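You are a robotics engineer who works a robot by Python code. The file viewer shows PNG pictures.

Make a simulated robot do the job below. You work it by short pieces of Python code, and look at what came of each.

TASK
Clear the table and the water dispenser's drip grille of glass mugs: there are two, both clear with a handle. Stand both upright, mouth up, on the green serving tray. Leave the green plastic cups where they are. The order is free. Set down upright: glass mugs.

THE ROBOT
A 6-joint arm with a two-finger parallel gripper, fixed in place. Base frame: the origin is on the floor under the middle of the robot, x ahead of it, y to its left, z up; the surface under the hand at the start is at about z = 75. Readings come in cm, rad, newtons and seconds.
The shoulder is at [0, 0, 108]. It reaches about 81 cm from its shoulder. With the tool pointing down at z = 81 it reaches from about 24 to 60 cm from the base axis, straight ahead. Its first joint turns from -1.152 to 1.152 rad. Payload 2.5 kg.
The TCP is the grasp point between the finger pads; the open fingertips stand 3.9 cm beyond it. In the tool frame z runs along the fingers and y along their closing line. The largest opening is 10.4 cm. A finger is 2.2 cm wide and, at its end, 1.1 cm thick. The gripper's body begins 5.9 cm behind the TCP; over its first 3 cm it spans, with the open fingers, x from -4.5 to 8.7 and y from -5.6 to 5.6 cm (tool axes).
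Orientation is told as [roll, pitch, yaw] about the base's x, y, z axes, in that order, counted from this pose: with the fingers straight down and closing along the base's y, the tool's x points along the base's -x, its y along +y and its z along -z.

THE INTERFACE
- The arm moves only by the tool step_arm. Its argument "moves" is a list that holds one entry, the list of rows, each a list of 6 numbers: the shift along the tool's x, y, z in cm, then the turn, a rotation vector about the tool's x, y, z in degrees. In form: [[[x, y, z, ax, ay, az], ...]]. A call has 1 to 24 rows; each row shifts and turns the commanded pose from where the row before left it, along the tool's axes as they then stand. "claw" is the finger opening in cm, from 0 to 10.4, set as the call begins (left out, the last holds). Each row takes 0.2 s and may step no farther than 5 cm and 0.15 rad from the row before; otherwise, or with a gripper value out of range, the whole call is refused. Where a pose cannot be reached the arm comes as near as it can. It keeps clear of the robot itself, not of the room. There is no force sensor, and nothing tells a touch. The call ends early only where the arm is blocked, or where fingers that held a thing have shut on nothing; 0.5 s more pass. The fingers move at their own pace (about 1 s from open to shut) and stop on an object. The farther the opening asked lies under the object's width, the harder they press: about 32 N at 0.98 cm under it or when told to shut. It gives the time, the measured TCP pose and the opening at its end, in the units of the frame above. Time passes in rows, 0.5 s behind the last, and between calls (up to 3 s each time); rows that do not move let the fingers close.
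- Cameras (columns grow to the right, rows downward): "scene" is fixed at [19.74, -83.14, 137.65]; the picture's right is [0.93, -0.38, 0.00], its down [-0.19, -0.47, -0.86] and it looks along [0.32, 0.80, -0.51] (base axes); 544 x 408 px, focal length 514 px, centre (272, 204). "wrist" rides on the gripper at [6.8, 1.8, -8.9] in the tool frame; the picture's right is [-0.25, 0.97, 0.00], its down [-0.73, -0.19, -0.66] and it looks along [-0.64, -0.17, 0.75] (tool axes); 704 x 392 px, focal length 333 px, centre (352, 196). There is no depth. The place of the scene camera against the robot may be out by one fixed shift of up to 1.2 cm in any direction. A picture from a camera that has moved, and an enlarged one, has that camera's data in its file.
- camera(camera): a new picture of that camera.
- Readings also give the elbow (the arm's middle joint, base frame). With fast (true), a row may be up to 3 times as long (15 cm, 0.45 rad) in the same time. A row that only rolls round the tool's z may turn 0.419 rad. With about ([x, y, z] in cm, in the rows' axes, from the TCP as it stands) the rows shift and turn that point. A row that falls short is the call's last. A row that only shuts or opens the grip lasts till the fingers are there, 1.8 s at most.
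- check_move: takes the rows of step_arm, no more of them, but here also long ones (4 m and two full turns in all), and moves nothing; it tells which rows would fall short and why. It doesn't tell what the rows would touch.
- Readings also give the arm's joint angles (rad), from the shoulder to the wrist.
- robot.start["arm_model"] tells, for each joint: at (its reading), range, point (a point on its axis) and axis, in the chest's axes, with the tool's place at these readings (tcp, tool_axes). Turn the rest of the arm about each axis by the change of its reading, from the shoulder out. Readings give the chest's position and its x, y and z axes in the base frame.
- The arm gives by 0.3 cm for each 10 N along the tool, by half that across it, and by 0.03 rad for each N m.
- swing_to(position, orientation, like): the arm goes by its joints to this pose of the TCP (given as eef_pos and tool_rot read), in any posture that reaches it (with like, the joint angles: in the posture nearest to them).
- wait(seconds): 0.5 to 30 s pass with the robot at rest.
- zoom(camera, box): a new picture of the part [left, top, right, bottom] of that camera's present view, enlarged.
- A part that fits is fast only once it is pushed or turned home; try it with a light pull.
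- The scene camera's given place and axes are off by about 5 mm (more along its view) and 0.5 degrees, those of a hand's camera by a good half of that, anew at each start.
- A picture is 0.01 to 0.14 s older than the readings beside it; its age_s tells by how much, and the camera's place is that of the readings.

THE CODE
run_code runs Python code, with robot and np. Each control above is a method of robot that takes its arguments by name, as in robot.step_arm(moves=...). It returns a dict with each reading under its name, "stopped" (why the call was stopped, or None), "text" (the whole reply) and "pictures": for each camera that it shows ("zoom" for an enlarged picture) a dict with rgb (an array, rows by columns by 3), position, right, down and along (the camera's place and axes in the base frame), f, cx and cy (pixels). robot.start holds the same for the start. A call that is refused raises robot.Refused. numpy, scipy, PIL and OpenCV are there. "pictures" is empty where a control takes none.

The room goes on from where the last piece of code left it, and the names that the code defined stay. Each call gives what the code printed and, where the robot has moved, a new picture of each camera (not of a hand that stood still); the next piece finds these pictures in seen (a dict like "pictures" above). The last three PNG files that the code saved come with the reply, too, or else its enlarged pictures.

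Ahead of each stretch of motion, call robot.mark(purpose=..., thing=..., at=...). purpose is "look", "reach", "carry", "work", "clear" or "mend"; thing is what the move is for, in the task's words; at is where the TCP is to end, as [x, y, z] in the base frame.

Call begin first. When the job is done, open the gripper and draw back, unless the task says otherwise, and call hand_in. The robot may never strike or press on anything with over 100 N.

Request:
begin()

```text
The code runs in /workdir/runs/start0.
clock: 0.0
eef_pos: [35.0, 16.52, 103.97]
tool_rot: [-0.001, 0.001, 0.001]
width: 10.38
joint angles: [-0.442, 0.38, 0.0, 1.778, -0.312, 1.15, 0.127]
elbow: [13.33, 6.47, 137.46]
chest position: [0.02, -0.07, 108.03]
chest axes: [[1.0, 0.0, 0.0], [0.0, 1.0, 0.0], [0.0, 0.0, 1.0]]
at 0 s; pictures: scene, wrist
```

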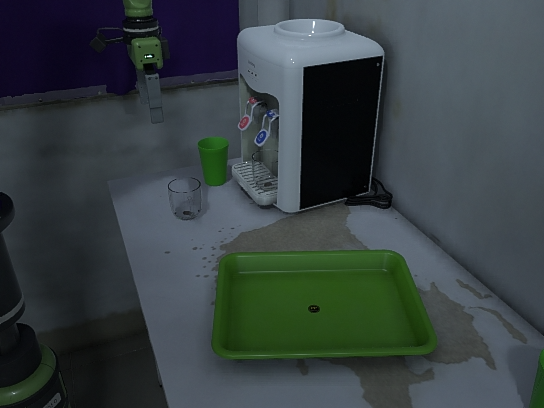

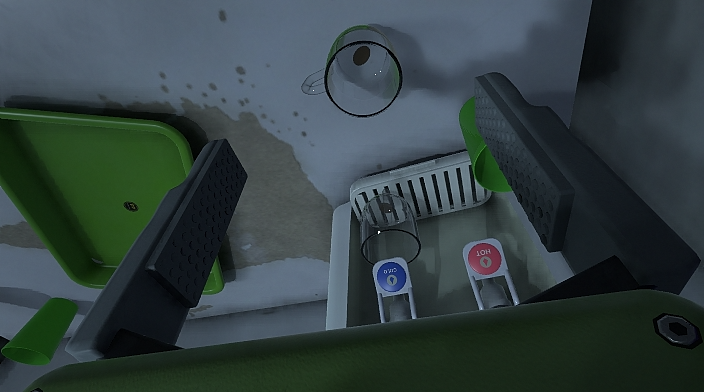

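```python
import numpy as np, json
from PIL import Image
s=robot.start
print(s.keys())
for k,v in s.items():
    if k!='pictures': print(k,v)
for k,p in s['pictures'].items():
    print(k,{a:b for a,b in p.items() if a!='rgb'})
z1=robot.zoom(camera='scene',box=[150,130,300,240])
z2=robot.zoom(camera='scene',box=[215,125,305,215])
z3=robot.zoom(camera='wrist',box=[330,150,530,330])
for z in (z1,z2,z3):
    print({a:b for a,b in z['pictures']['zoom'].items() if a!='rgb'}, z['pictures']['zoom']['rgb'].shape)
```

```text
dict_keys(['stopped', 'text', 'clock', 'eef_pos', 'tool_rot', 'width', 'joint angles', 'elbow', 'chest position', 'chest axes', 'pictures', 'arm_model'])
stopped None
text clock: 0.0
eef_pos: [35.0, 16.52, 103.97]
tool_rot: [-0.001, 0.001, 0.001]
width: 10.38
joint angles: [-0.442, 0.38, 0.0, 1.778, -0.312, 1.15, 0.127]
elbow: [13.33, 6.47, 137.46]
chest position: [0.02, -0.07, 108.03]
chest axes: [[1.0, 0.0, 0.0], [0.0, 1.0, 0.0], [0.0, 0.0, 1.0]]
clock 0.0
eef_pos [35.0, 16.52, 103.97]
tool_rot [-0.001, 0.001, 0.001]
width 10.38
joint angles [-0.442, 0.38, 0.0, 1.778, -0.312, 1.15, 0.127]
elbow [13.33, 6.47, 137.46]
chest position [0.02, -0.07, 108.03]
chest axes [[1.0, 0.0, 0.0], [0.0, 1.0, 0.0], [0.0, 0.0, 1.0]]
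arm_model {'at': [-0.44157, 0.38083, 0.0, 1.77936, -0.31311, 1.15017, 0.12706], 'range': [[-1.11701, 1.11701], [-1.46608, 2.05949], [0.0, 0.0], [0.03491, 2.56563], [-2.86234, 2.86234], [-2.86234, 2.86234], [-3.00197, 3.00197]], 'point': [[0.0, 0.0, -11.5], [0.0, 0.0, 0.0], [3.33, 1.57, 9.19], [13.39, 6.33, 29.62], [21.26, 10.05, 27.09], [35.05, 16.57, 16.88], [35.06, 16.57, 10.48]], 'axis': [[0.0, 0.0, -1.0], [-0.4273, 0.9041, 0.0], [0.0, 0.0, 0.0], [-0.4273, 0.9041, 0.0], [0.7516, 0.3552, -0.5558], [-0.1102, 0.8592, -0.4997], [0.0004, 0.0006, -1.0]], 'slides': [False, False, False, False, False, False, False], 'tcp': [35.06, 16.58, -3.96], 'tool_axes': [[-1.0, -0.0008, -0.0004], [-0.0008, 1.0, 0.0006], [0.0004, 0.0006, -1.0]]}
scene {'position': array([ 19.74, -83.14, 137.65]), 'right': array([ 0.9267, -0.3759,  0.    ]), 'down': array([-0.1912, -0.4714, -0.8609]), 'along': array([ 0.3236,  0.7978, -0.5087]), 'f': 513.7, 'cx': 272.0, 'cy': 204.0, 'age_s': 0.082}
wrist {'position': array([ 28.13,  18.2 , 112.88]), 'right': array([2.519e-01, 9.678e-01, 3.000e-04]), 'down': array([ 0.7297, -0.19  ,  0.6568]), 'along': array([ 0.6357, -0.1652, -0.7541]), 'f': 333.1, 'cx': 352.0, 'cy': 196.0, 'age_s': 0.014}
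{'position': array([ 19.74, -83.14, 137.65]), 'right': array([ 0.9267, -0.3759,  0.    ]), 'down': array([-0.1912, -0.4714, -0.8609]), 'along': array([ 0.3236,  0.7978, -0.5087]), 'f': 1863.0, 'cx': 442.5, 'cy': 272.9, 'age_s': 0.082} (408, 544, 3)
{'position': array([ 19.74, -83.14, 137.65]), 'right': array([ 0.9267, -0.3759,  0.    ]), 'down': array([-0.1912, -0.4714, -0.8609]), 'along': array([ 0.3236,  0.7978, -0.5087]), 'f': 2328.7, 'cx': 326.4, 'cy': 358.1, 'age_s': 0.082} (408, 544, 3)
{'position': array([ 28.13,  18.2 , 112.88]), 'right': array([2.519e-01, 9.678e-01, 3.000e-04]), 'down': array([ 0.7297, -0.19  ,  0.6568]), 'along': array([ 0.6357, -0.1652, -0.7541]), 'f': 725.5, 'cx': 182.1, 'cy': 100.2, 'age_s': 0.014} (392, 704, 3)
at 0 s; pictures: 002_zoom.png, 003_zoom.png, 004_zoom.png
```

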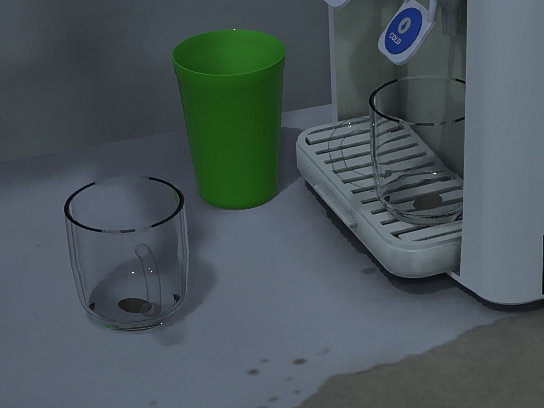

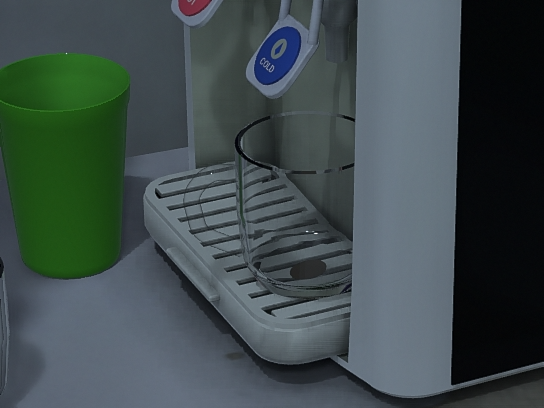

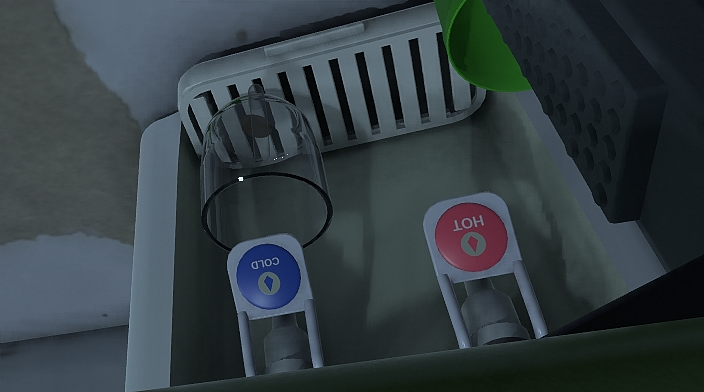

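```python
import cv2
def ray(p,u,v):
    d=np.array(p['along'])+np.array(p['right'])*(u-p['cx'])/p['f']+np.array(p['down'])*(v-p['cy'])/p['f']
    return np.array(p['position'],float),d/np.linalg.norm(d)
def onz(p,u,v,z):
    o,d=ray(p,u,v); return o+d*(z-o[2])/d[2]
def proj(p,X):
    X=np.atleast_2d(X)-np.array(p['position']); w=X@np.array(p['along'])
    return np.stack([p['cx']+p['f']*(X@np.array(p['right']))/w,p['cy']+p['f']*(X@np.array(p['down']))/w],1)
def tri(obs):
    A=np.zeros((3,3));b=np.zeros(3)
    R=[ray(*o) for o in obs]
    for o,d in R:
        M=np.eye(3)-np.outer(d,d);A+=M;b+=M@o
    X=np.linalg.solve(A,b)
    return X,[round(float(np.linalg.norm(np.cross(X-o,d))),2) for o,d in R]
def Z(cam,box):
    return robot.zoom(camera=cam,box=box)['pictures']['zoom']
def show(p,name,sc=2,g=0.7):
    im=(255*(p['rgb']/255.)**g).astype(np.uint8)
    Image.fromarray(cv2.resize(im,None,fx=sc,fy=sc,interpolation=cv2.INTER_CUBIC)).save(name)
S0=s['pictures']['scene'];W0=s['pictures']['wrist']
sA=Z('scene',[140,165,231,233]); show(sA,'sA.png')
sB=Z('scene',[215,143,306,211]); show(sB,'sB.png')
sT=Z('scene',[215,85,306,153]); show(sT,'sT.png')
```

```text
at 0 s; pictures: sA.png, sB.png, sT.png
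```

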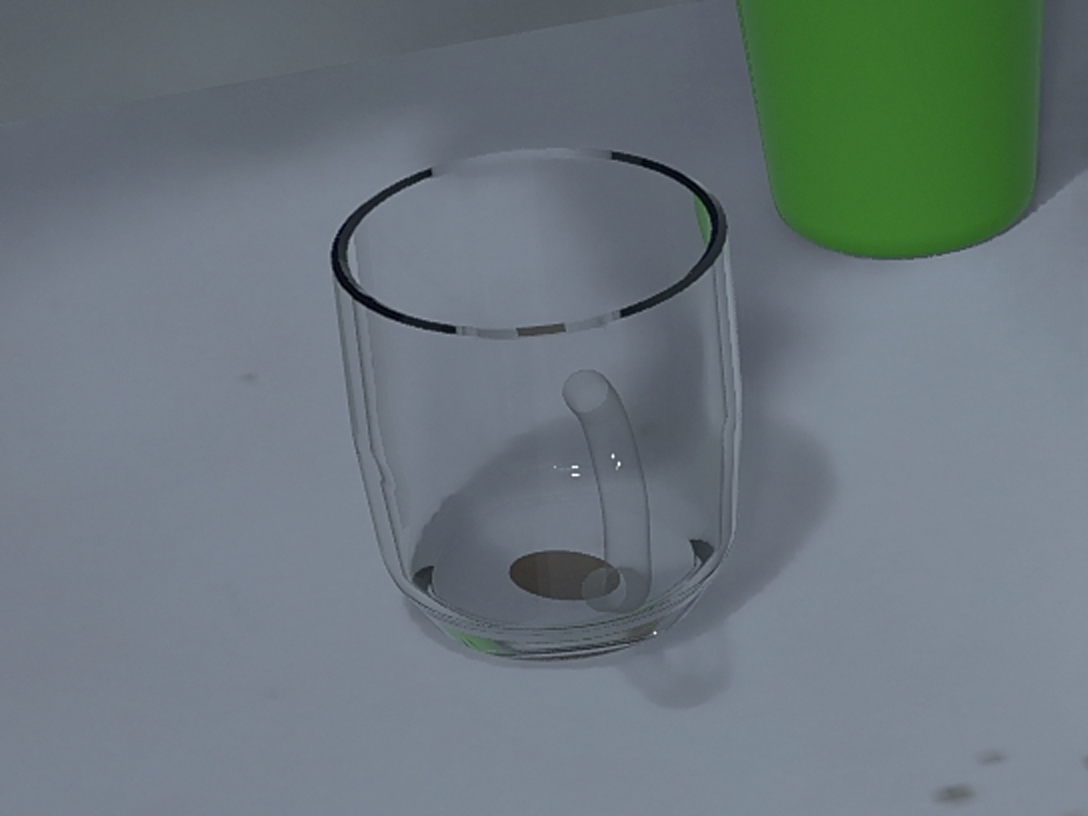

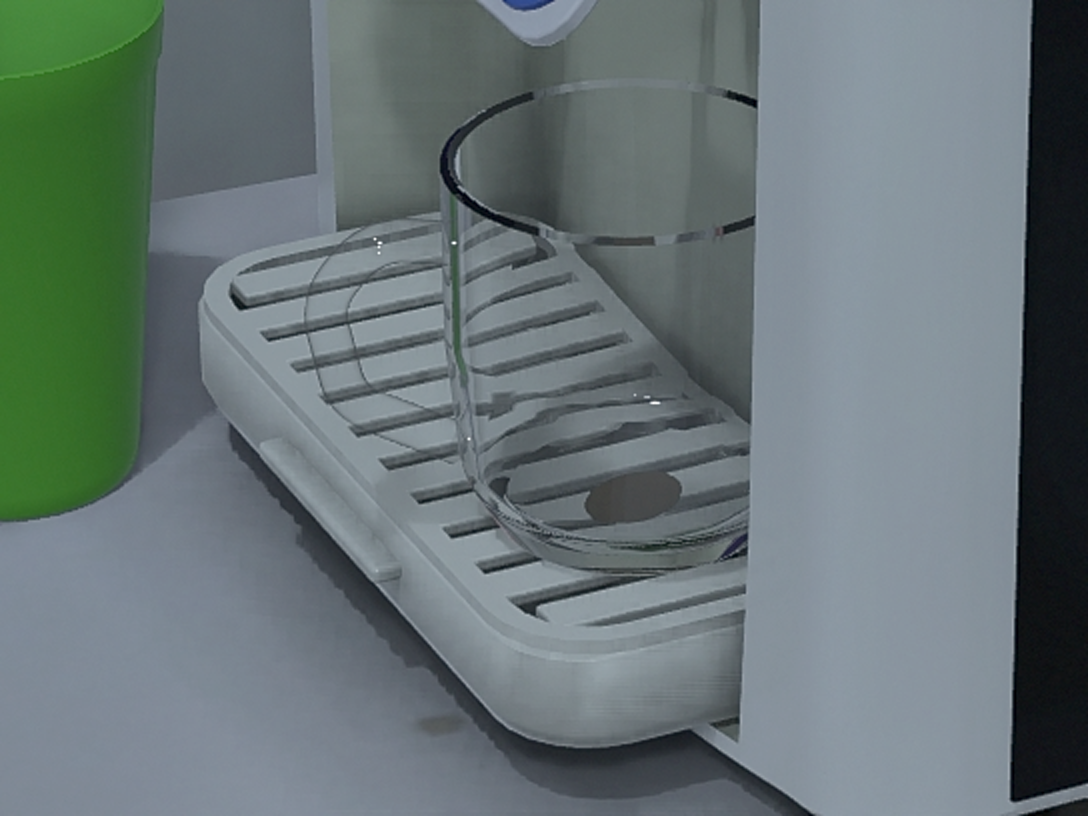

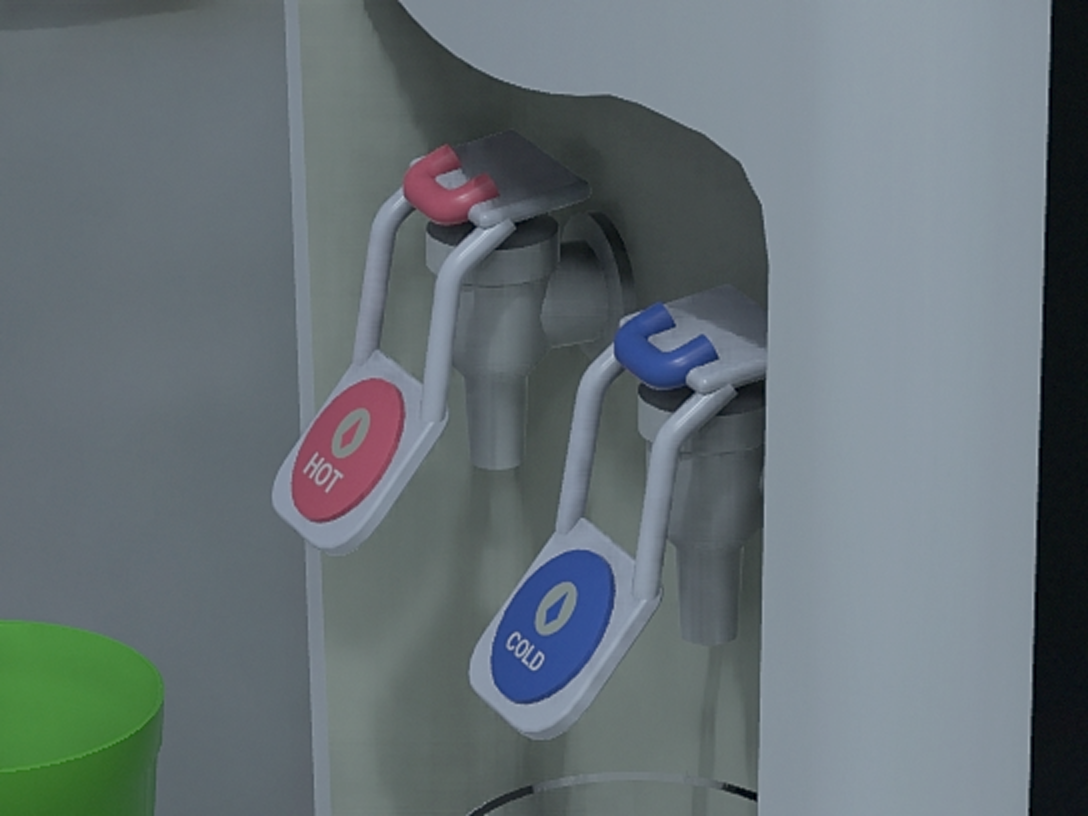

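```python
wA=Z('wrist',[265,15,463,125]); show(wA,'wA.png')
wB=Z('wrist',[300,170,498,280]); show(wB,'wB.png')
wT=Z('wrist',[340,225,538,335]); show(wT,'wT.png')
```

```text
at 0 s; pictures: wA.png, wB.png, wT.png
```

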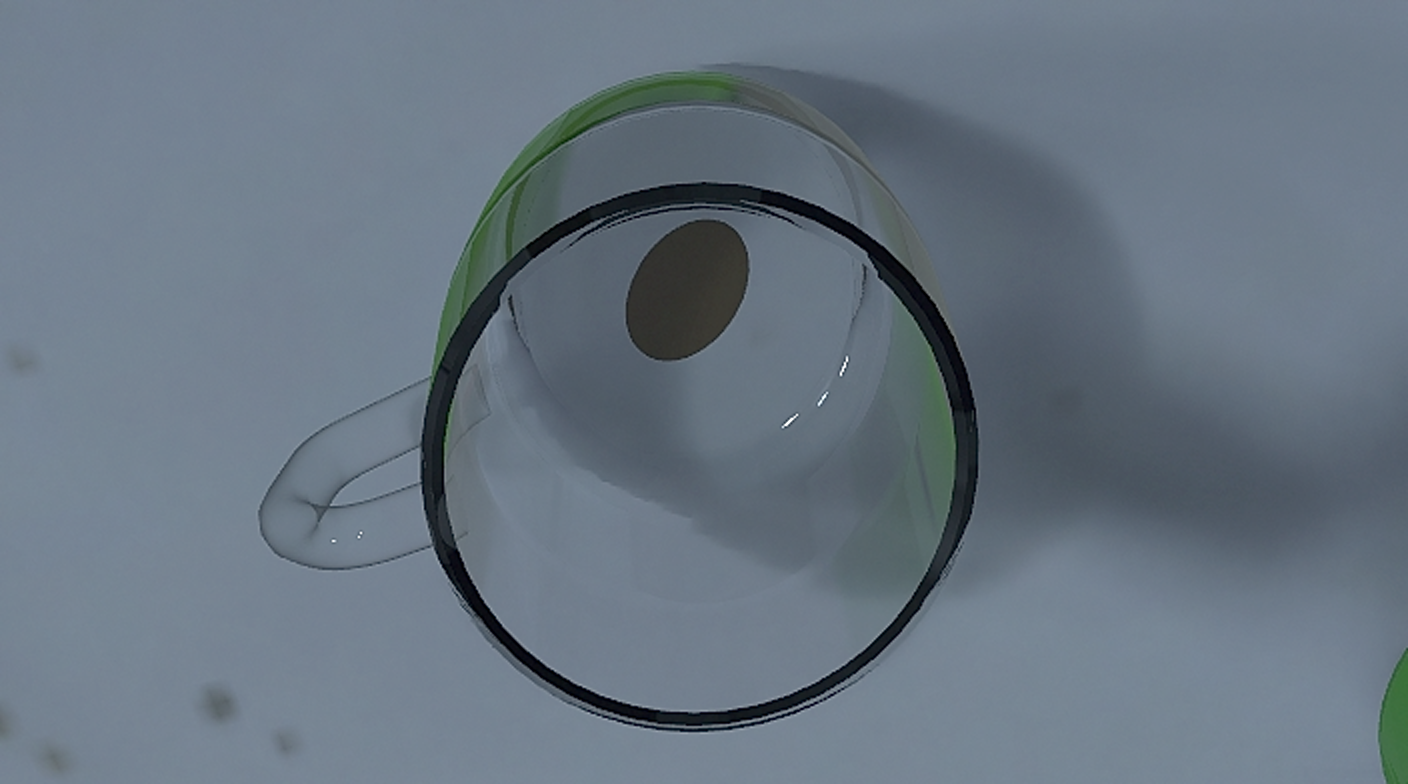

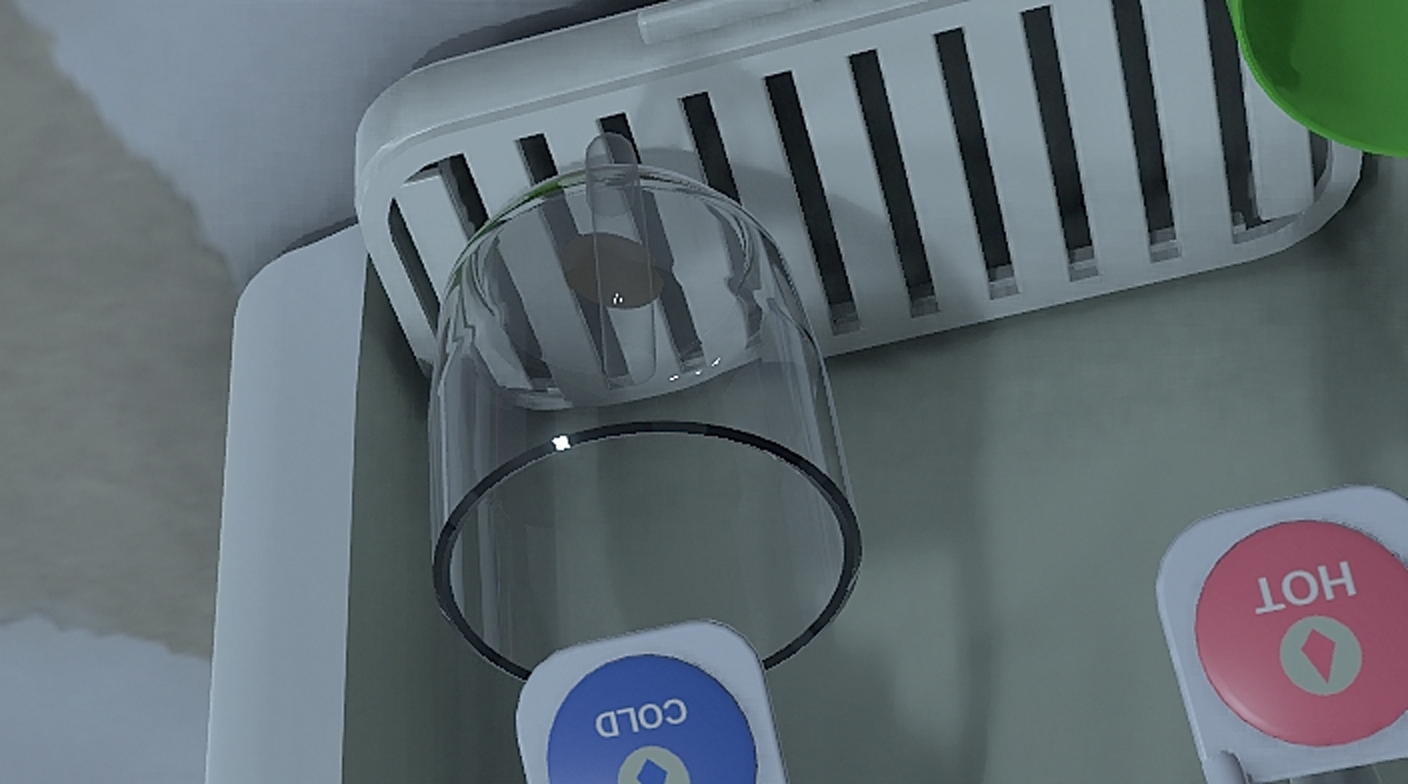

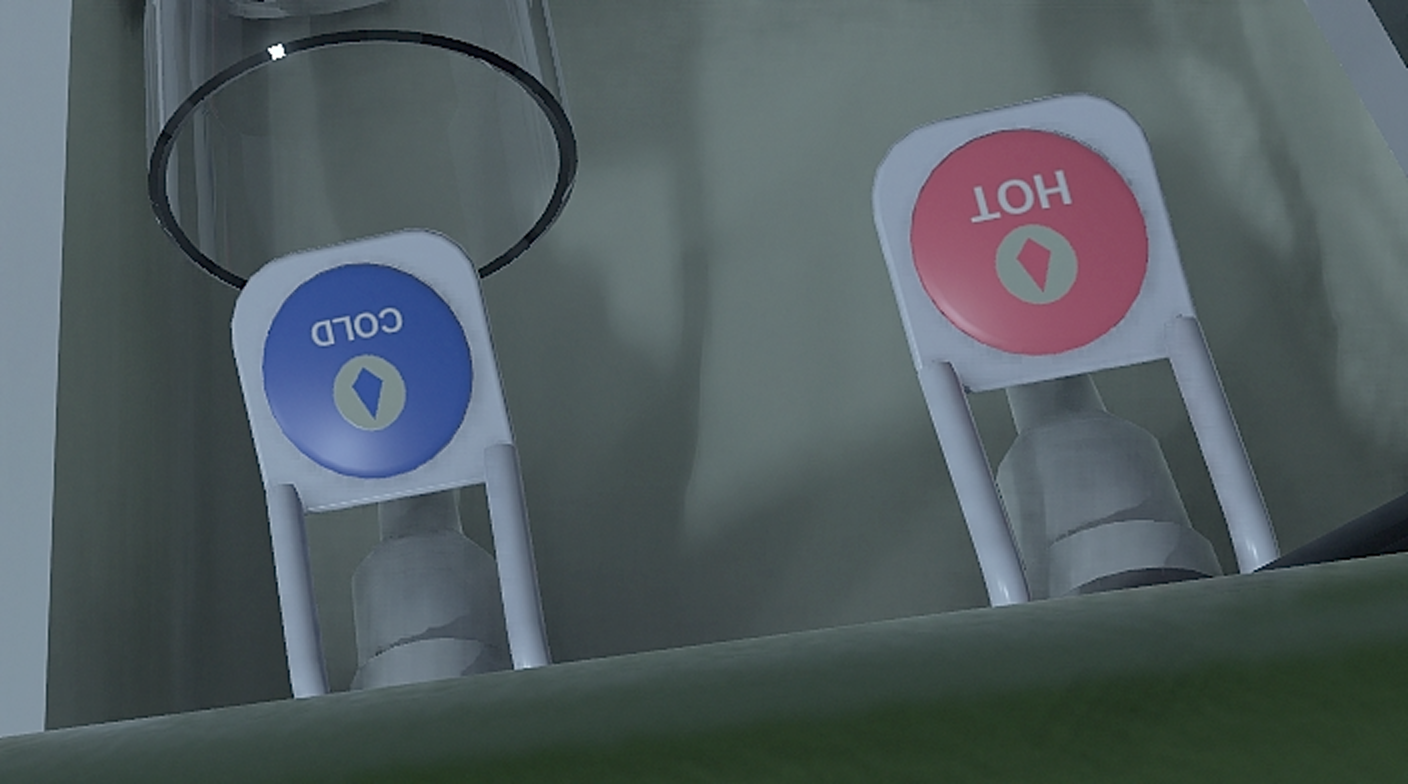

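```python
from scipy.optimize import least_squares
np.set_printoptions(precision=2,suppress=True)
def T2(*o): return tri([(p,u/2,v/2) for p,u,v in o])
print('cold logo',T2((sT,556,608),(wT,369,392)))
print('hot logo',T2((sT,350,432),(wT,1036,264)))
print('stainA',T2((sA,564,575),(wA,687,290)))
print('stainB',T2((sB,633,496),(wB,614,271)))
print('cold paddle bottom mid',T2((sT,500,712),(wT,343,241)))
print('hot paddle bottom mid',T2((sT,297,532),(wT,990,110)))
rimA_s=[(337,262),(360,212),(432,172),(540,153),(612,156),(690,185),(720,228),(695,275),(622,313),(540,330),(455,330),(380,310)]
rimA_w=[(700,192),(585,218),(500,285),(445,375),(433,470),(460,580),(540,672),(690,719),(830,685),(925,595),(965,470),(950,360),(880,260),(790,208)]
rimB_s=[(447,165),(470,125),(533,95),(630,83),(730,94),(755,103),(470,203),(540,231),(620,241),(700,235),(750,223)]
rimB_w=[(441,570),(465,505),(560,443),(660,427),(760,444),(830,490),(853,545),(830,610),(770,662),(520,672),(470,635)]
def fitrim(sets,x0):
    def res(x):
        r=[]
        for p,pts in sets:
            for u,v in pts:
                X=onz(p,u/2,v/2,x[2]); r.append(np.hypot(X[0]-x[0],X[1]-x[1])-x[3])
        return r
    o=least_squares(res,x0); return o.x,np.abs(o.fun).max()
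print('rimA',fitrim([(sA,rimA_s),(wA,rimA_w)],[40,15,84,4]))
print('rimB',fitrim([(sB,rimB_s),(wB,rimB_w)],[60,15,88,4]))
for z in (82,83,84,85):
    for p,pts in [(sA,rimA_s),(wA,rimA_w)]:
        P=np.array([onz(p,u/2,v/2,z) for u,v in pts]); o=least_squares(lambda x:np.hypot(P[:,0]-x[0],P[:,1]-x[1])-x[2],[40,15,4]); print(z,o.x,np.abs(o.fun).max())
for z in (86,87,88,89):
    for p,pts in [(sB,rimB_s),(wB,rimB_w)]:
        P=np.array([onz(p,u/2,v/2,z) for u,v in pts]); o=least_squares(lambda x:np.hypot(P[:,0]-x[0],P[:,1]-x[1])-x[2],[60,15,4]); print(z,o.x,np.abs(o.fun).max())
```

```text
cold logo (array([56.97, 14.92, 93.03]), [0.1, 0.1])
hot logo (array([56.19, 24.11, 93.19]), [0.14, 0.14])
stainA (array([39.57, 16.19, 76.67]), [0.34, 0.34])
stainB (array([58.53, 15.01, 80.61]), [0.01, 0.01])
cold paddle bottom mid (array([55.84, 14.9 , 91.16]), [0.08, 0.08])
hot paddle bottom mid (array([55.02, 24.01, 91.38]), [0.09, 0.09])
rimA (array([39.55, 16.2 , 83.79,  3.4 ]), np.float64(0.429104162361857))
rimB (array([58.45, 15.  , 87.85,  3.42]), np.float64(0.16368729445686103))
82 [39.85 19.52  3.59] 0.023708587572416562
82 [40.56 16.07  3.56] 0.029945467018066108
83 [39.49 17.67  3.53] 0.023282560047957812
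83 [40.15 16.14  3.44] 0.028975730420946366
84 [39.13 15.83  3.46] 0.022856526936787525
84 [39.75 16.21  3.33] 0.028005993845432897
85 [38.77 13.98  3.4 ] 0.022430496460575267
85 [39.35 16.28  3.21] 0.027036257238444605
86 [59.96 18.63  3.63] 0.04122517675249293
86 [60.59 14.76  3.59] 0.035153859024356304
87 [59.18 16.66  3.56] 0.0404270127439923
87 [59.38 14.88  3.46] 0.03384605178733535
88 [58.41 14.69  3.49] 0.039628848093486546
88 [58.17 15.01  3.32] 0.03253824454914067
89 [57.63 12.72  3.42] 0.03883068403151757
89 [56.97 15.14  3.19] 0.031230437315977966
at 0 s; pictures: none, as the robot has not moved
```

```python
sC=Z('scene',[180,115,330,227]); show(sC,'sC.png')
sTr=Z('scene',[195,220,455,400]); show(sTr,'sTr.png')
wD=Z('wrist',[280,90,680,340]); show(wD,'wD.png')
```

```text
at 0 s; pictures: sC.png, sTr.png, wD.png
```

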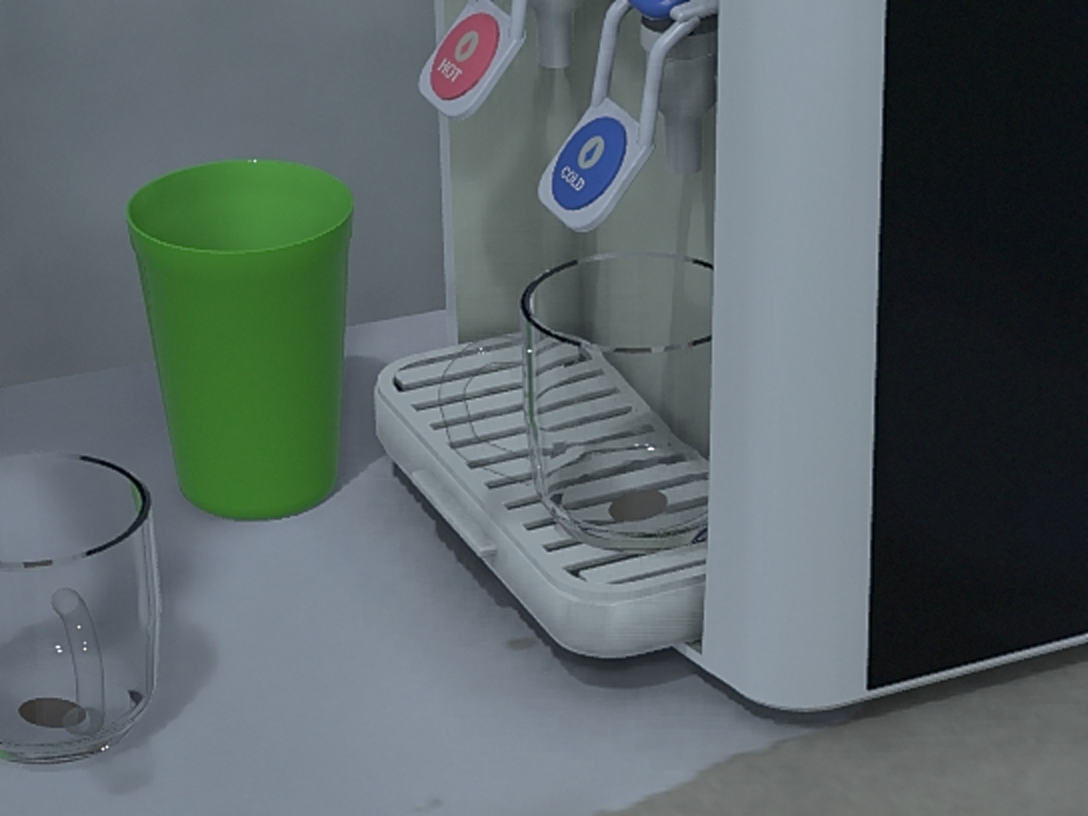

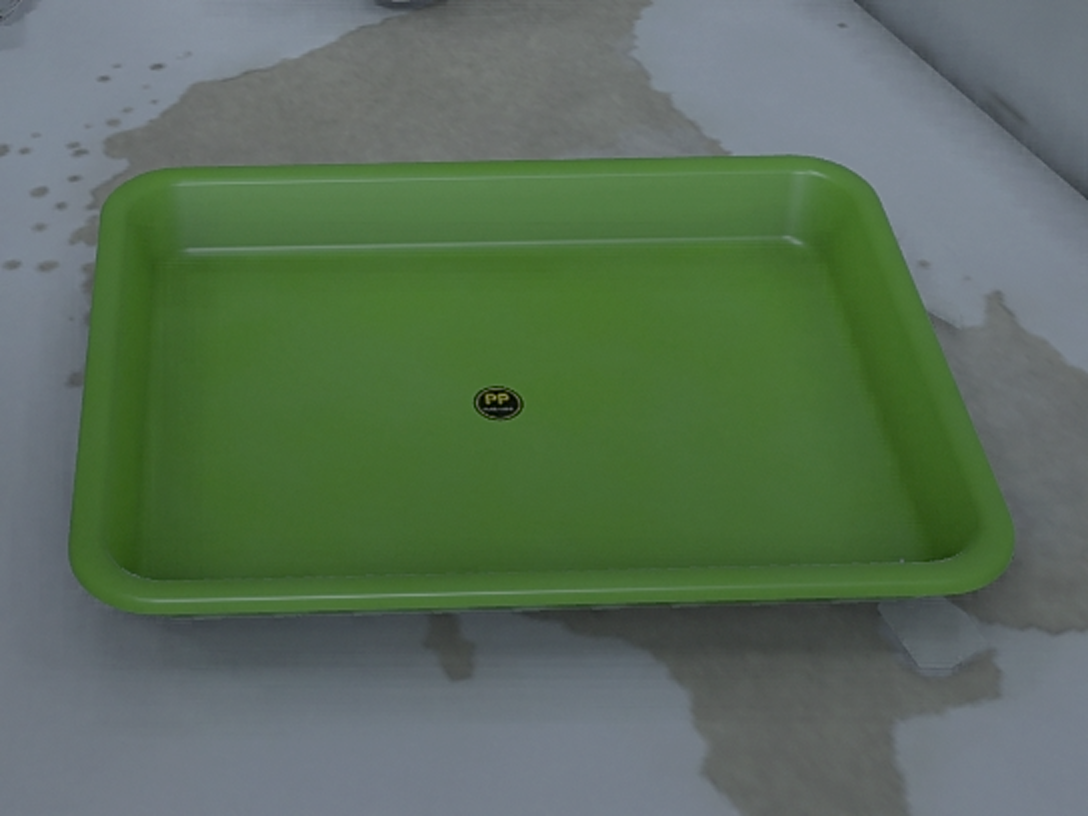

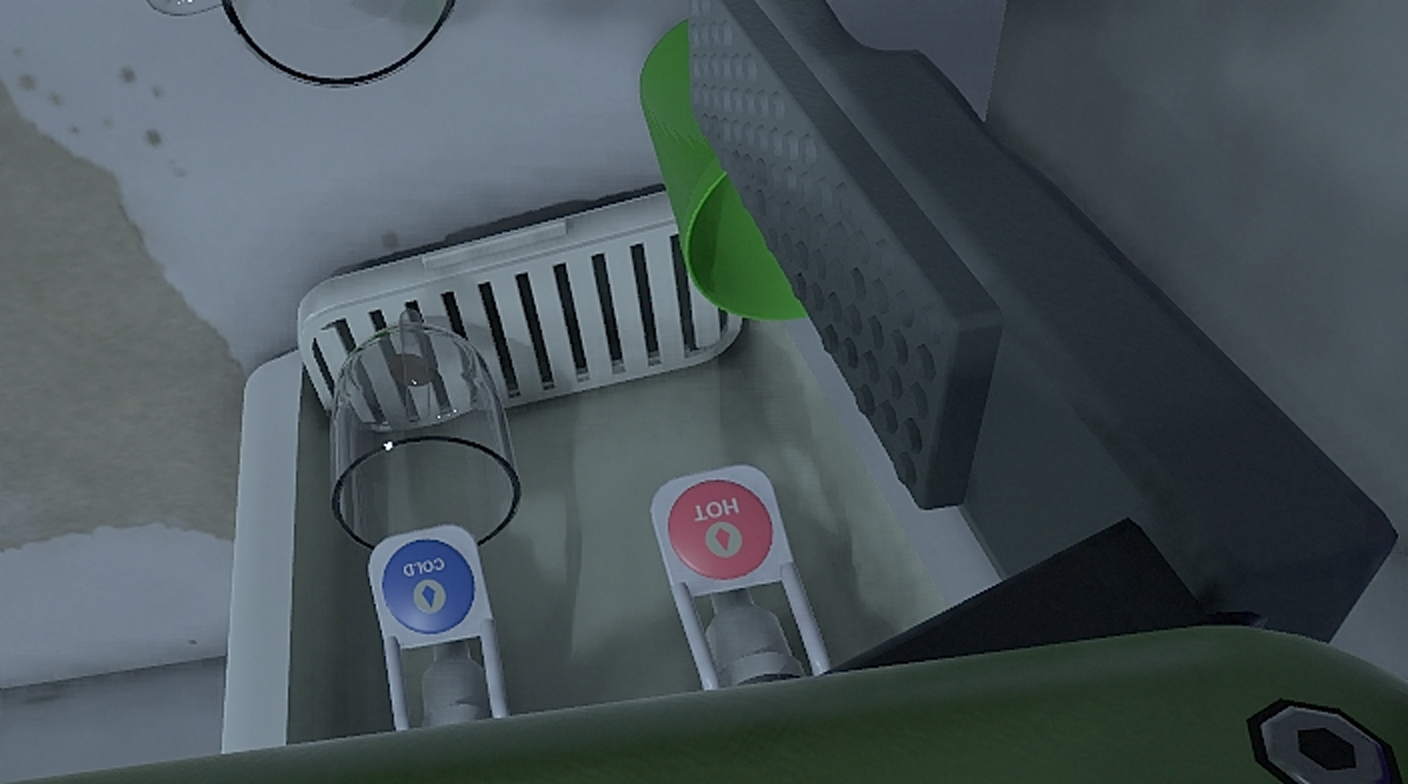

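```python
def vline(o1,o2):
    A=[];b=[]
    for p,u,v in (o1,o2):
        o,d=ray(p,u/2,v/2); n=np.array([-d[1],d[0]]); A.append(n); b.append(n@o[:2])
    return np.linalg.solve(A,b)
print('near inner edge',vline((sC,716,10),(wD,287,740)),vline((sC,703,650),(wD,302,380)))
print('far inner edge',vline((sC,457,330),(wD,800,350)),vline((sC,444,30),(wD,945,600)))
print('tab near end',T2((sB,385,578),(wD,424,262)),'far end',T2((sB,262,446),(wD,566,226)))
# slots front ends
sl_s=[(507,601),(476,565),(442,529),(411,495),(379,461),(349,428),(320,396),(290,363),(260,333)]
sl_w=[(464,153),(543,133),(625,113),(707,92),(791,71),(875,49),(962,28),(1048,7)]
for i in range(8): print('slot',T2((sB,*sl_s[i]),(wB,*sl_w[i])))
print('spot',T2((sC,520,643),(wD,390,240)))
print('tray logo',tri([(sTr,498/2,403/2),(W0,130,206)]))
for z in (75,75.5): print(onz(sTr,249,201.5,z), onz(W0,130,206,z))
for uv in [(100,170),(865,152),(1035,595),(60,615)]: print('tray rim',onz(sTr,uv[0]/2,uv[1]/2,78.5))
for uv in [(160,265),(820,250),(935,565),(135,585)]: print('tray floor',onz(sTr,uv[0]/2,uv[1]/2,75.4))
cup_s=[(128,212),(170,175),(250,160),(320,172),(353,203),(310,238),(230,252),(160,242)]
cup_w=[(722,173),(697,205),(688,250),(705,295),(750,318),(800,317)]
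print('cup',fitrim([(sC,cup_s),(wD,cup_w)],[48,28,86,4]))
print('spots',T2((sA,954,793),(wA,217,704)),T2((sA,991,758),(wA,286,742)))
```

```text
near inner edge [58.87  9.64] [58.78 10.13]
far inner edge [57.37 29.28] [57.33 29.55]
tab near end (array([53.98, 16.44, 79.12]), [0.14, 0.14]) far end (array([53.39, 22.12, 79.39]), [0.17, 0.17])
slot (array([55.19, 12.89, 80.19]), [0.13, 0.13])
slot (array([55.09, 14.36, 80.22]), [0.11, 0.11])
slot (array([54.95, 15.87, 80.27]), [0.11, 0.11])
slot (array([54.84, 17.36, 80.3 ]), [0.1, 0.1])
slot (array([54.71, 18.85, 80.34]), [0.1, 0.1])
slot (array([54.59, 20.33, 80.37]), [0.09, 0.09])
slot (array([54.5 , 21.83, 80.39]), [0.09, 0.09])
slot (array([54.35, 23.27, 80.47]), [0.08, 0.08])
spot (array([54.54, 15.1 , 76.41]), [0.14, 0.14])
tray logo (array([ 52.43, -22.62,  76.03]), [0.22, 0.22])
[ 52.73 -21.72  75.  ] [ 53.38 -23.87  75.  ]
[ 52.47 -22.21  75.5 ] [ 53.05 -23.32  75.5 ]
tray rim [40.71 -3.92 78.5 ]
tray rim [ 74.54 -16.1   78.5 ]
tray rim [ 64.4  -41.58  78.5 ]
tray rim [ 31.48 -29.24  78.5 ]
tray floor [42.2  -7.91 75.4 ]
tray floor [ 70.97 -18.39  75.4 ]
tray floor [ 64.14 -36.7   75.4 ]
tray floor [ 35.17 -26.05  75.4 ]
cup (array([49.61, 28.45, 87.07,  3.73]), np.float64(0.08428330332234868))
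spots (array([44.35,  6.92, 76.22]), [0.29, 0.29]) (array([45.32,  7.8 , 76.21]), [0.28, 0.28])
at 0 s; pictures: none, as the robot has not moved
```

```python
sG=Z('scene',[95,50,201,130]); 
def overlay(p,name,curves,sc=2,g=0.6):
    im=(255*(p['rgb']/255.)**g).astype(np.uint8)
    im=np.ascontiguousarray(cv2.resize(im,None,fx=sc,fy=sc,interpolation=cv2.INTER_CUBIC))
    for C in curves:
        q=proj(p,C)*sc
        for a in q:
            if np.all(np.abs(a)<5000): cv2.circle(im,(int(round(a[0])),int(round(a[1]))),2,(255,60,0),-1)
    Image.fromarray(im).save(name)
tips=np.array([[35+dx,16.52+dy,100.07] for dx in(-1.1,1.1) for dy in(-6.3,-5.2,5.2,6.3)])
overlay(sG,'sG.png',[tips,np.array([[35,16.52,103.97]])])
sH=Z('scene',[50,0,230,135]); show(sH,'sH.png',g=0.5)
def onplane(p,u,v,P0,n):
    o,d=ray(p,u,v); return o+d*((np.array(P0)-o)@n)/(d@n)
# handle A direction from the wrist
for z in (78.5,79.5,80.5):
    X=onz(wA,260/2,522/2,z); d=X[:2]-[40.2,16.13]; print(z,X,np.hypot(*d),np.degrees(np.arctan2(d[1],d[0])))
for z in (81.5,82.5,83.5):
    X=onz(wB,610/2,133/2,z); d=X[:2]-[59.4,14.88]; print(z,X,np.hypot(*d),np.degrees(np.arctan2(d[1],d[0])))
ph=np.radians(177); e=np.array([np.cos(ph),np.sin(ph),0]); n=np.array([-e[1],e[0],0]); c=np.array([58.52,15.0,87.85])
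for uv in [(440,222),(400,220),(350,236),(315,275),(305,320),(320,385),(360,428),(410,448),(455,463),(440,265),(390,262),(355,290),(347,325),(365,380),(410,405),(450,415),(441,170),(445,330),(470,480)]:
    X=onplane(sB,uv[0]/2,uv[1]/2,c,n)-c; print(uv,round(X@e,2),round(X[2],2))
```

```text
78.5 [40.99  9.3  78.5 ] 6.878005818079171 -83.37599407037479
79.5 [40.62  9.56 79.5 ] 6.586516146239001 -86.35052047114725
80.5 [40.25  9.82 80.5 ] 6.314388295865041 -89.59082261754483
81.5 [54.46 15.63 81.5 ] 4.998239772345839 171.31344560917205
82.5 [53.62 15.72 82.5 ] 5.8401821675129755 171.76388646423882
83.5 [52.78 15.8  83.5 ] 6.682394552995246 172.10080179631424
(440, 222) 3.8 -0.7
(400, 220) 4.58 -0.54
(350, 236) 5.56 -0.72
(315, 275) 6.26 -1.41
(305, 320) 6.49 -2.32
(320, 385) 6.24 -3.74
(360, 428) 5.48 -4.79
(410, 448) 4.49 -5.39
(455, 463) 3.6 -5.87
(440, 265) 3.81 -1.6
(390, 262) 4.79 -1.38
(355, 290) 5.49 -1.85
(347, 325) 5.67 -2.56
(365, 380) 5.35 -3.78
(410, 405) 4.47 -4.46
(450, 415) 3.68 -4.81
(441, 170) 3.75 0.37
(445, 330) 3.74 -2.98
(470, 480) 3.31 -6.29
at 0 s; pictures: sG.png, sH.png
```

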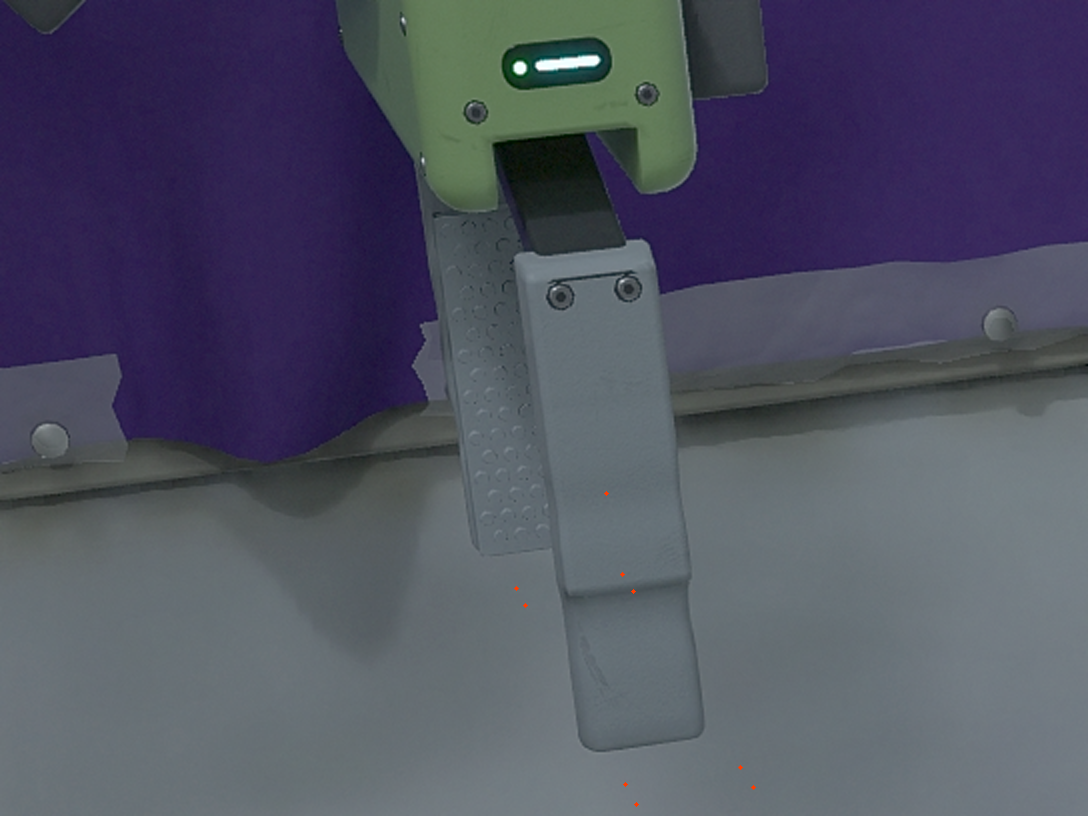

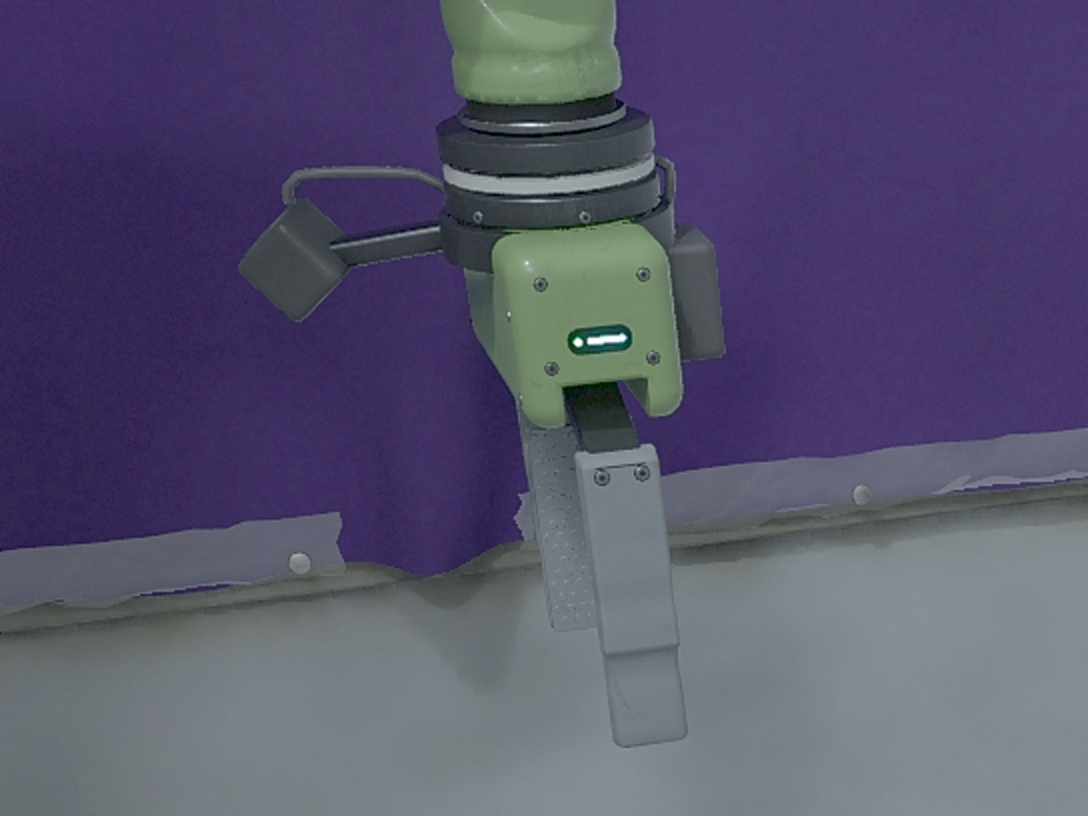

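```python
from scipy.spatial.transform import Rotation as Rot, Slerp
def corr(p,x):
    R=Rot.from_rotvec(np.radians(x[3:6])).as_matrix(); q=dict(p)
    q['position']=np.array(p['position'])+x[:3]
    for k in('right','down','along'): q[k]=R@np.array(p[k])
    return q
pairs=[((sT,556,608),(wT,369,392)),((sT,350,432),(wT,1036,264)),((sB,385,578),(wD,424,262)),((sB,262,446),(wD,566,226)),((sTr,498,403),(W0,261,413))]+[((sB,*sl_s[i]),(wB,*sl_w[i])) for i in (0,3,7)]
tab=[((sC,520,643),(wD,390,240)),((sA,954,793),(wA,217,704)),((sA,991,758),(wA,286,742))]
def res(x):
    cs,cw=x[:6],x[6:12]; r=list(cs[:3]/0.9)+list(cs[3:]/0.4)+list(cw[:3]/0.25)+list(cw[3:]/0.25)
    for i,(a,b) in enumerate(pairs+tab):
        o1,d1=ray(corr(a[0],cs),a[1]/2,a[2]/2);o2,d2=ray(corr(b[0],cw),b[1]/2,b[2]/2)
        n=np.cross(d1,d2); r.append((o1-o2)@n/np.linalg.norm(n)/0.08)
        if i>=len(pairs):
            X,_=tri([(corr(a[0],cs),a[1]/2,a[2]/2),(corr(b[0],cw),b[1]/2,b[2]/2)]); r.append((X[2]-x[19])/0.08)
    r.append((x[19]-75)/0.5)
    for c,sets in ((x[12:15],[(corr(sA,cs),rimA_s),(corr(wA,cw),rimA_w)]),(x[15:18],[(corr(sB,cs),rimB_s),(corr(wB,cw),rimB_w)])):
        for p,pts in sets:
            for u,v in pts:
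                X=onz(p,u/2,v/2,c[2]); r.append((np.hypot(*(X-c)[:2])-x[18])/0.06)
    q=proj(corr(sG,cs),np.array([[35,16.52-6.3,100.07],[33.9,16.52+5.2,100.07]]))*2
    r+=list((q-[[643,747],[478,557]]).ravel()/6)
    return r
o=least_squares(res,[0]*12+[40,16,83,59,15,87,3.45,75]); xb=o.x
print(xb[:6],xb[6:12],xb[12:],np.abs(o.fun).max())
CS,CW=xb[:6],xb[6:12]
def T3(a,b): return tri([(corr(a[0],CS),a[1]/2,a[2]/2),(corr(b[0],CW),b[1]/2,b[2]/2)])
for a,b in pairs+tab: print(T3(a,b))
print('paddle',T3((sT,500,712),(wT,343,241)))
print('stain',T3((sA,564,575),(wA,687,290)),T3((sB,633,496),(wB,614,271)))
for z in (78,78.5,79):
    print(z,[onz(corr(sTr,CS),u/2,v/2,z)[:2] for u,v in [(200,166),(760,156),(97,260),(72,520)]],[onz(corr(W0,CW),u,v,z)[:2] for u,v in [(191,150),(222,280),(150,119),(20,109)]])
for uv in [(160,265),(820,250),(935,565),(135,585)]: print('tray floor',onz(corr(sTr,CS),uv[0]/2,uv[1]/2,75.3))
print('cup',fitrim([(corr(sC,CS),cup_s),(corr(wD,CW),cup_w)],[48,28,86,4]))

AM=s['arm_model']; R0=np.diag([-1.,1,-1])
def fk(q):
    R=np.eye(3);t=np.zeros(3)
    for i in range(7):
        a=np.array(AM['axis'][i]); 
        if not a.any(): continue
        Ri=Rot.from_rotvec(a/np.linalg.norm(a)*(q[i]-AM['at'][i])).as_matrix(); p=np.array(AM['point'][i])
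        t=t+R@(p-Ri@p); R=R@Ri
    return R@np.array(AM['tcp'])+t+[0,0,108], R@np.array(AM['tool_axes']).T
def ik(P,R,q0):
    idx=[0,1,3,4,5,6]
    def f(x):
        q=np.zeros(7);q[idx]=x;p,r=fk(q); return np.r_[p-P,20*Rot.from_matrix(r@R.T).as_rotvec()]
    o=least_squares(f,np.array(q0)[idx]); q=np.zeros(7);q[idx]=o.x; return q,np.abs(o.fun).max()
def ori(yaw,tilt): return Rot.from_euler('xyz',[0,-tilt,yaw],degrees=True).as_matrix()@R0
def pose(r): return np.array(r['eef_pos'],float), Rot.from_euler('xyz',r['tool_rot']).as_matrix()@R0
for nm,P,R in [('A',[39.5,15.3,82],ori(55,18)),('A2',[40.2,16.1,82],ori(55,0)),('Aplace',[54.5,-26.5,82],ori(-20,18)),('B',[52.5,15.8,85.2],ori(-8,32)),('Bplace',[42.5,-15,81.5],ori(-20,32))]:
    print(nm,ik(np.array(P),R,AM['at']),R[:,2])
```

```text
[ 0.71 -0.18 -0.75 -0.15 -0.01 -0.05] [-0.12  0.03  0.05 -0.01  0.23 -0.07] [40.06 16.13 82.64 59.39 14.85 86.74  3.48 75.1 ] 1.5369236274670068
(array([57.9 , 14.76, 92.04]), [0.01, 0.01])
(array([57.27, 24.37, 92.04]), [0.0, 0.0])
(array([54.79, 16.38, 77.85]), [0.02, 0.02])
(array([54.29, 22.29, 77.99]), [0.06, 0.06])
(array([ 52.84, -23.37,  75.4 ]), [0.02, 0.02])
(array([55.98, 12.7 , 79.01]), [0.03, 0.03])
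(array([55.7 , 17.33, 79.03]), [0.01, 0.01])
(array([55.29, 23.5 , 79.07]), [0.0, 0.0])
(array([55.32, 15.  , 75.14]), [0.01, 0.01])
(array([44.88,  6.56, 75.1 ]), [0.01, 0.01])
(array([45.87,  7.47, 75.07]), [0.0, 0.0])
paddle (array([56.75, 14.75, 90.13]), [0.01, 0.01])
stain (array([40.09, 16.13, 75.36]), [0.02, 0.02]) (array([59.39, 14.89, 79.42]), [0.06, 0.06])
78 [array([45.72, -6.33]), array([ 70.21, -15.39]), array([ 39.27, -11.19]), array([ 33.87, -25.67])] [array([44.88, -6.83]), array([ 70.43, -16.72]), array([39.93, -9.05]), array([ 35.13, -22.5 ])]
78.5 [array([45.51, -6.98]), array([ 69.78, -15.96]), array([ 39.11, -11.8 ]), array([ 33.76, -26.16])] [array([44.64, -6.47]), array([ 69.82, -16.22]), array([39.76, -8.66]), array([ 35.03, -21.92])]
79 [array([45.29, -7.64]), array([ 69.36, -16.54]), array([ 38.95, -12.41]), array([ 33.65, -26.65])] [array([44.4 , -6.11]), array([ 69.21, -15.72]), array([39.59, -8.27]), array([ 34.93, -21.34])]
tray floor [42.68 -9.3  75.3 ]
tray floor [ 71.08 -19.62  75.3 ]
tray floor [ 64.35 -37.66  75.3 ]
tray floor [ 35.74 -27.15  75.3 ]
cup (array([50.58, 28.77, 85.72,  3.75]), np.float64(0.0988647966245999))
A (array([-0.27,  0.88,  0.  ,  1.99, -1.68, -0.23,  1.13]), np.float64(4.263256414560601e-14)) [ 0.18  0.25 -0.95]
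A2 (array([-0.38,  0.94,  0.  ,  1.72, -0.15,  0.57, -0.72]), np.float64(4.263256414560601e-14)) [ 0.  0. -1.]
Aplace (array([ 0.46,  1.21,  0.  ,  1.07, -0.1 ,  0.65, -0.33]), np.float64(4.703268860583065e-11)) [ 0.29 -0.11 -0.95]
B (array([-0.4 ,  0.97,  0.  ,  1.63, -1.47,  0.32,  1.76]), np.float64(4.263256414560601e-14)) [ 0.52 -0.07 -0.85]
Bplace (array([ 0.34,  0.93,  0.  ,  2.09,  0.14, -0.51,  0.12]), np.float64(2.666610805035823e-14)) [ 0.5  -0.18 -0.85]
at 0 s; pictures: none, as the robot has not moved
```

```python
from scipy.interpolate import PchipInterpolator
cur=np.array([35.0,16.52,103.97,0,0.]) # commanded x,y,z,yaw,tilt
def plan(wps,n,start=None,ease=0.7):
    W=np.array([cur if start is None else start]+list(wps),float)
    d=np.linalg.norm(np.diff(W,axis=0)*[1,1,1,0.3,0.3],axis=1); t=np.r_[0,np.cumsum(d)]; t/=t[-1]
    u=np.linspace(0,1,n+1); u=(1-ease)*u+ease*(3*u**2-2*u**3)
    return PchipInterpolator(t,W)(u)
def rows(path):
    out=[]
    for a,b in zip(path[:-1],path[1:]):
        Ra,Rb=ori(*a[3:]),ori(*b[3:])
        out.append([float(x) for x in np.r_[Ra.T@(b[:3]-a[:3]),np.degrees(Rot.from_matrix(Ra.T@Rb).as_rotvec())]])
    return out
last=s
def joints(path,q=None):
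    q=last['joint angles'] if q is None else q
    for p in path:
        q,e=ik(p[:3],ori(*p[3:]),q); print(p,q,round(e,2))
    r=np.array(rows(path)); print('max step',np.linalg.norm(r[:,:3],axis=1).max(),np.radians(np.linalg.norm(r[:,3:],axis=1).max()))
    return q
def go(path,claw=None):
    global cur,last
    kw={} if claw is None else {'claw':claw}
    last=robot.step_arm(moves=[rows(path)],**kw); cur=path[-1].copy()
    print(last['text'],'| stopped:',last['stopped'],'| cmd',cur); return last
P=plan([[40.1,16.13,89.5,55,0]],10); joints(P)
print(robot.check_move(moves=[rows(P)])['text'])
robot.mark(purpose='reach',thing='glass mug on the table',at=[40.1,16.13,82.3])
r1=go(P,10.4)
```

```text
[ 35.    16.52 103.97   0.     0.  ] [-0.44  0.38  0.    1.78 -0.31  1.15  0.13] 0.0
[ 35.25  16.5  103.25   2.73   0.  ] [-0.44  0.4   0.    1.79 -0.3   1.12  0.09] 0.0
[ 35.68  16.47 102.05   7.3    0.  ] [-0.43  0.42  0.    1.79 -0.29  1.08  0.01] 0.0
[ 36.23  16.43 100.48  13.27   0.  ] [-0.43  0.46  0.    1.8  -0.28  1.03 -0.08] 0.0
[36.87 16.38 98.67 20.15  0.  ] [-0.42  0.51  0.    1.79 -0.26  0.98 -0.19] 0.0
[37.55 16.32 96.73 27.5   0.  ] [-0.41  0.56  0.    1.79 -0.24  0.93 -0.31] 0.0
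[38.23 16.27 94.8  34.85  0.  ] [-0.4   0.61  0.    1.78 -0.23  0.88 -0.44] 0.0
[38.87 16.22 92.99 41.73  0.  ] [-0.4   0.66  0.    1.77 -0.22  0.83 -0.55] 0.0
[39.42 16.18 91.42 47.7   0.  ] [-0.39  0.7   0.    1.75 -0.21  0.8  -0.65] 0.0
[39.85 16.15 90.22 52.27  0.  ] [-0.39  0.74  0.    1.74 -0.2   0.77 -0.73] 0.0
[40.1  16.13 89.5  55.    0.  ] [-0.38  0.76  0.    1.73 -0.2   0.76 -0.77] 0.0
max step 2.0504140033856646 0.1282467934365433
every row is in reach
clock: 2.4
eef_pos: [40.03, 16.23, 89.48]
tool_rot: [0.004, 0.001, 0.961]
width: 10.38
joint angles: [-0.384, 0.759, 0.0, 1.726, -0.197, 0.768, -0.777]
elbow: [22.81, 9.24, 130.19]
joints allow a turn about the tool's z of: [3.665, -2.094]
chest position: [0.02, -0.07, 108.03]
chest axes: [[1.0, 0.0, 0.0], [0.0, 1.0, 0.0], [0.0, 0.0, 1.0]] | stopped: None | cmd [40.1  16.13 89.5  55.    0.  ]
at 2 s; pictures: scene, wrist
```

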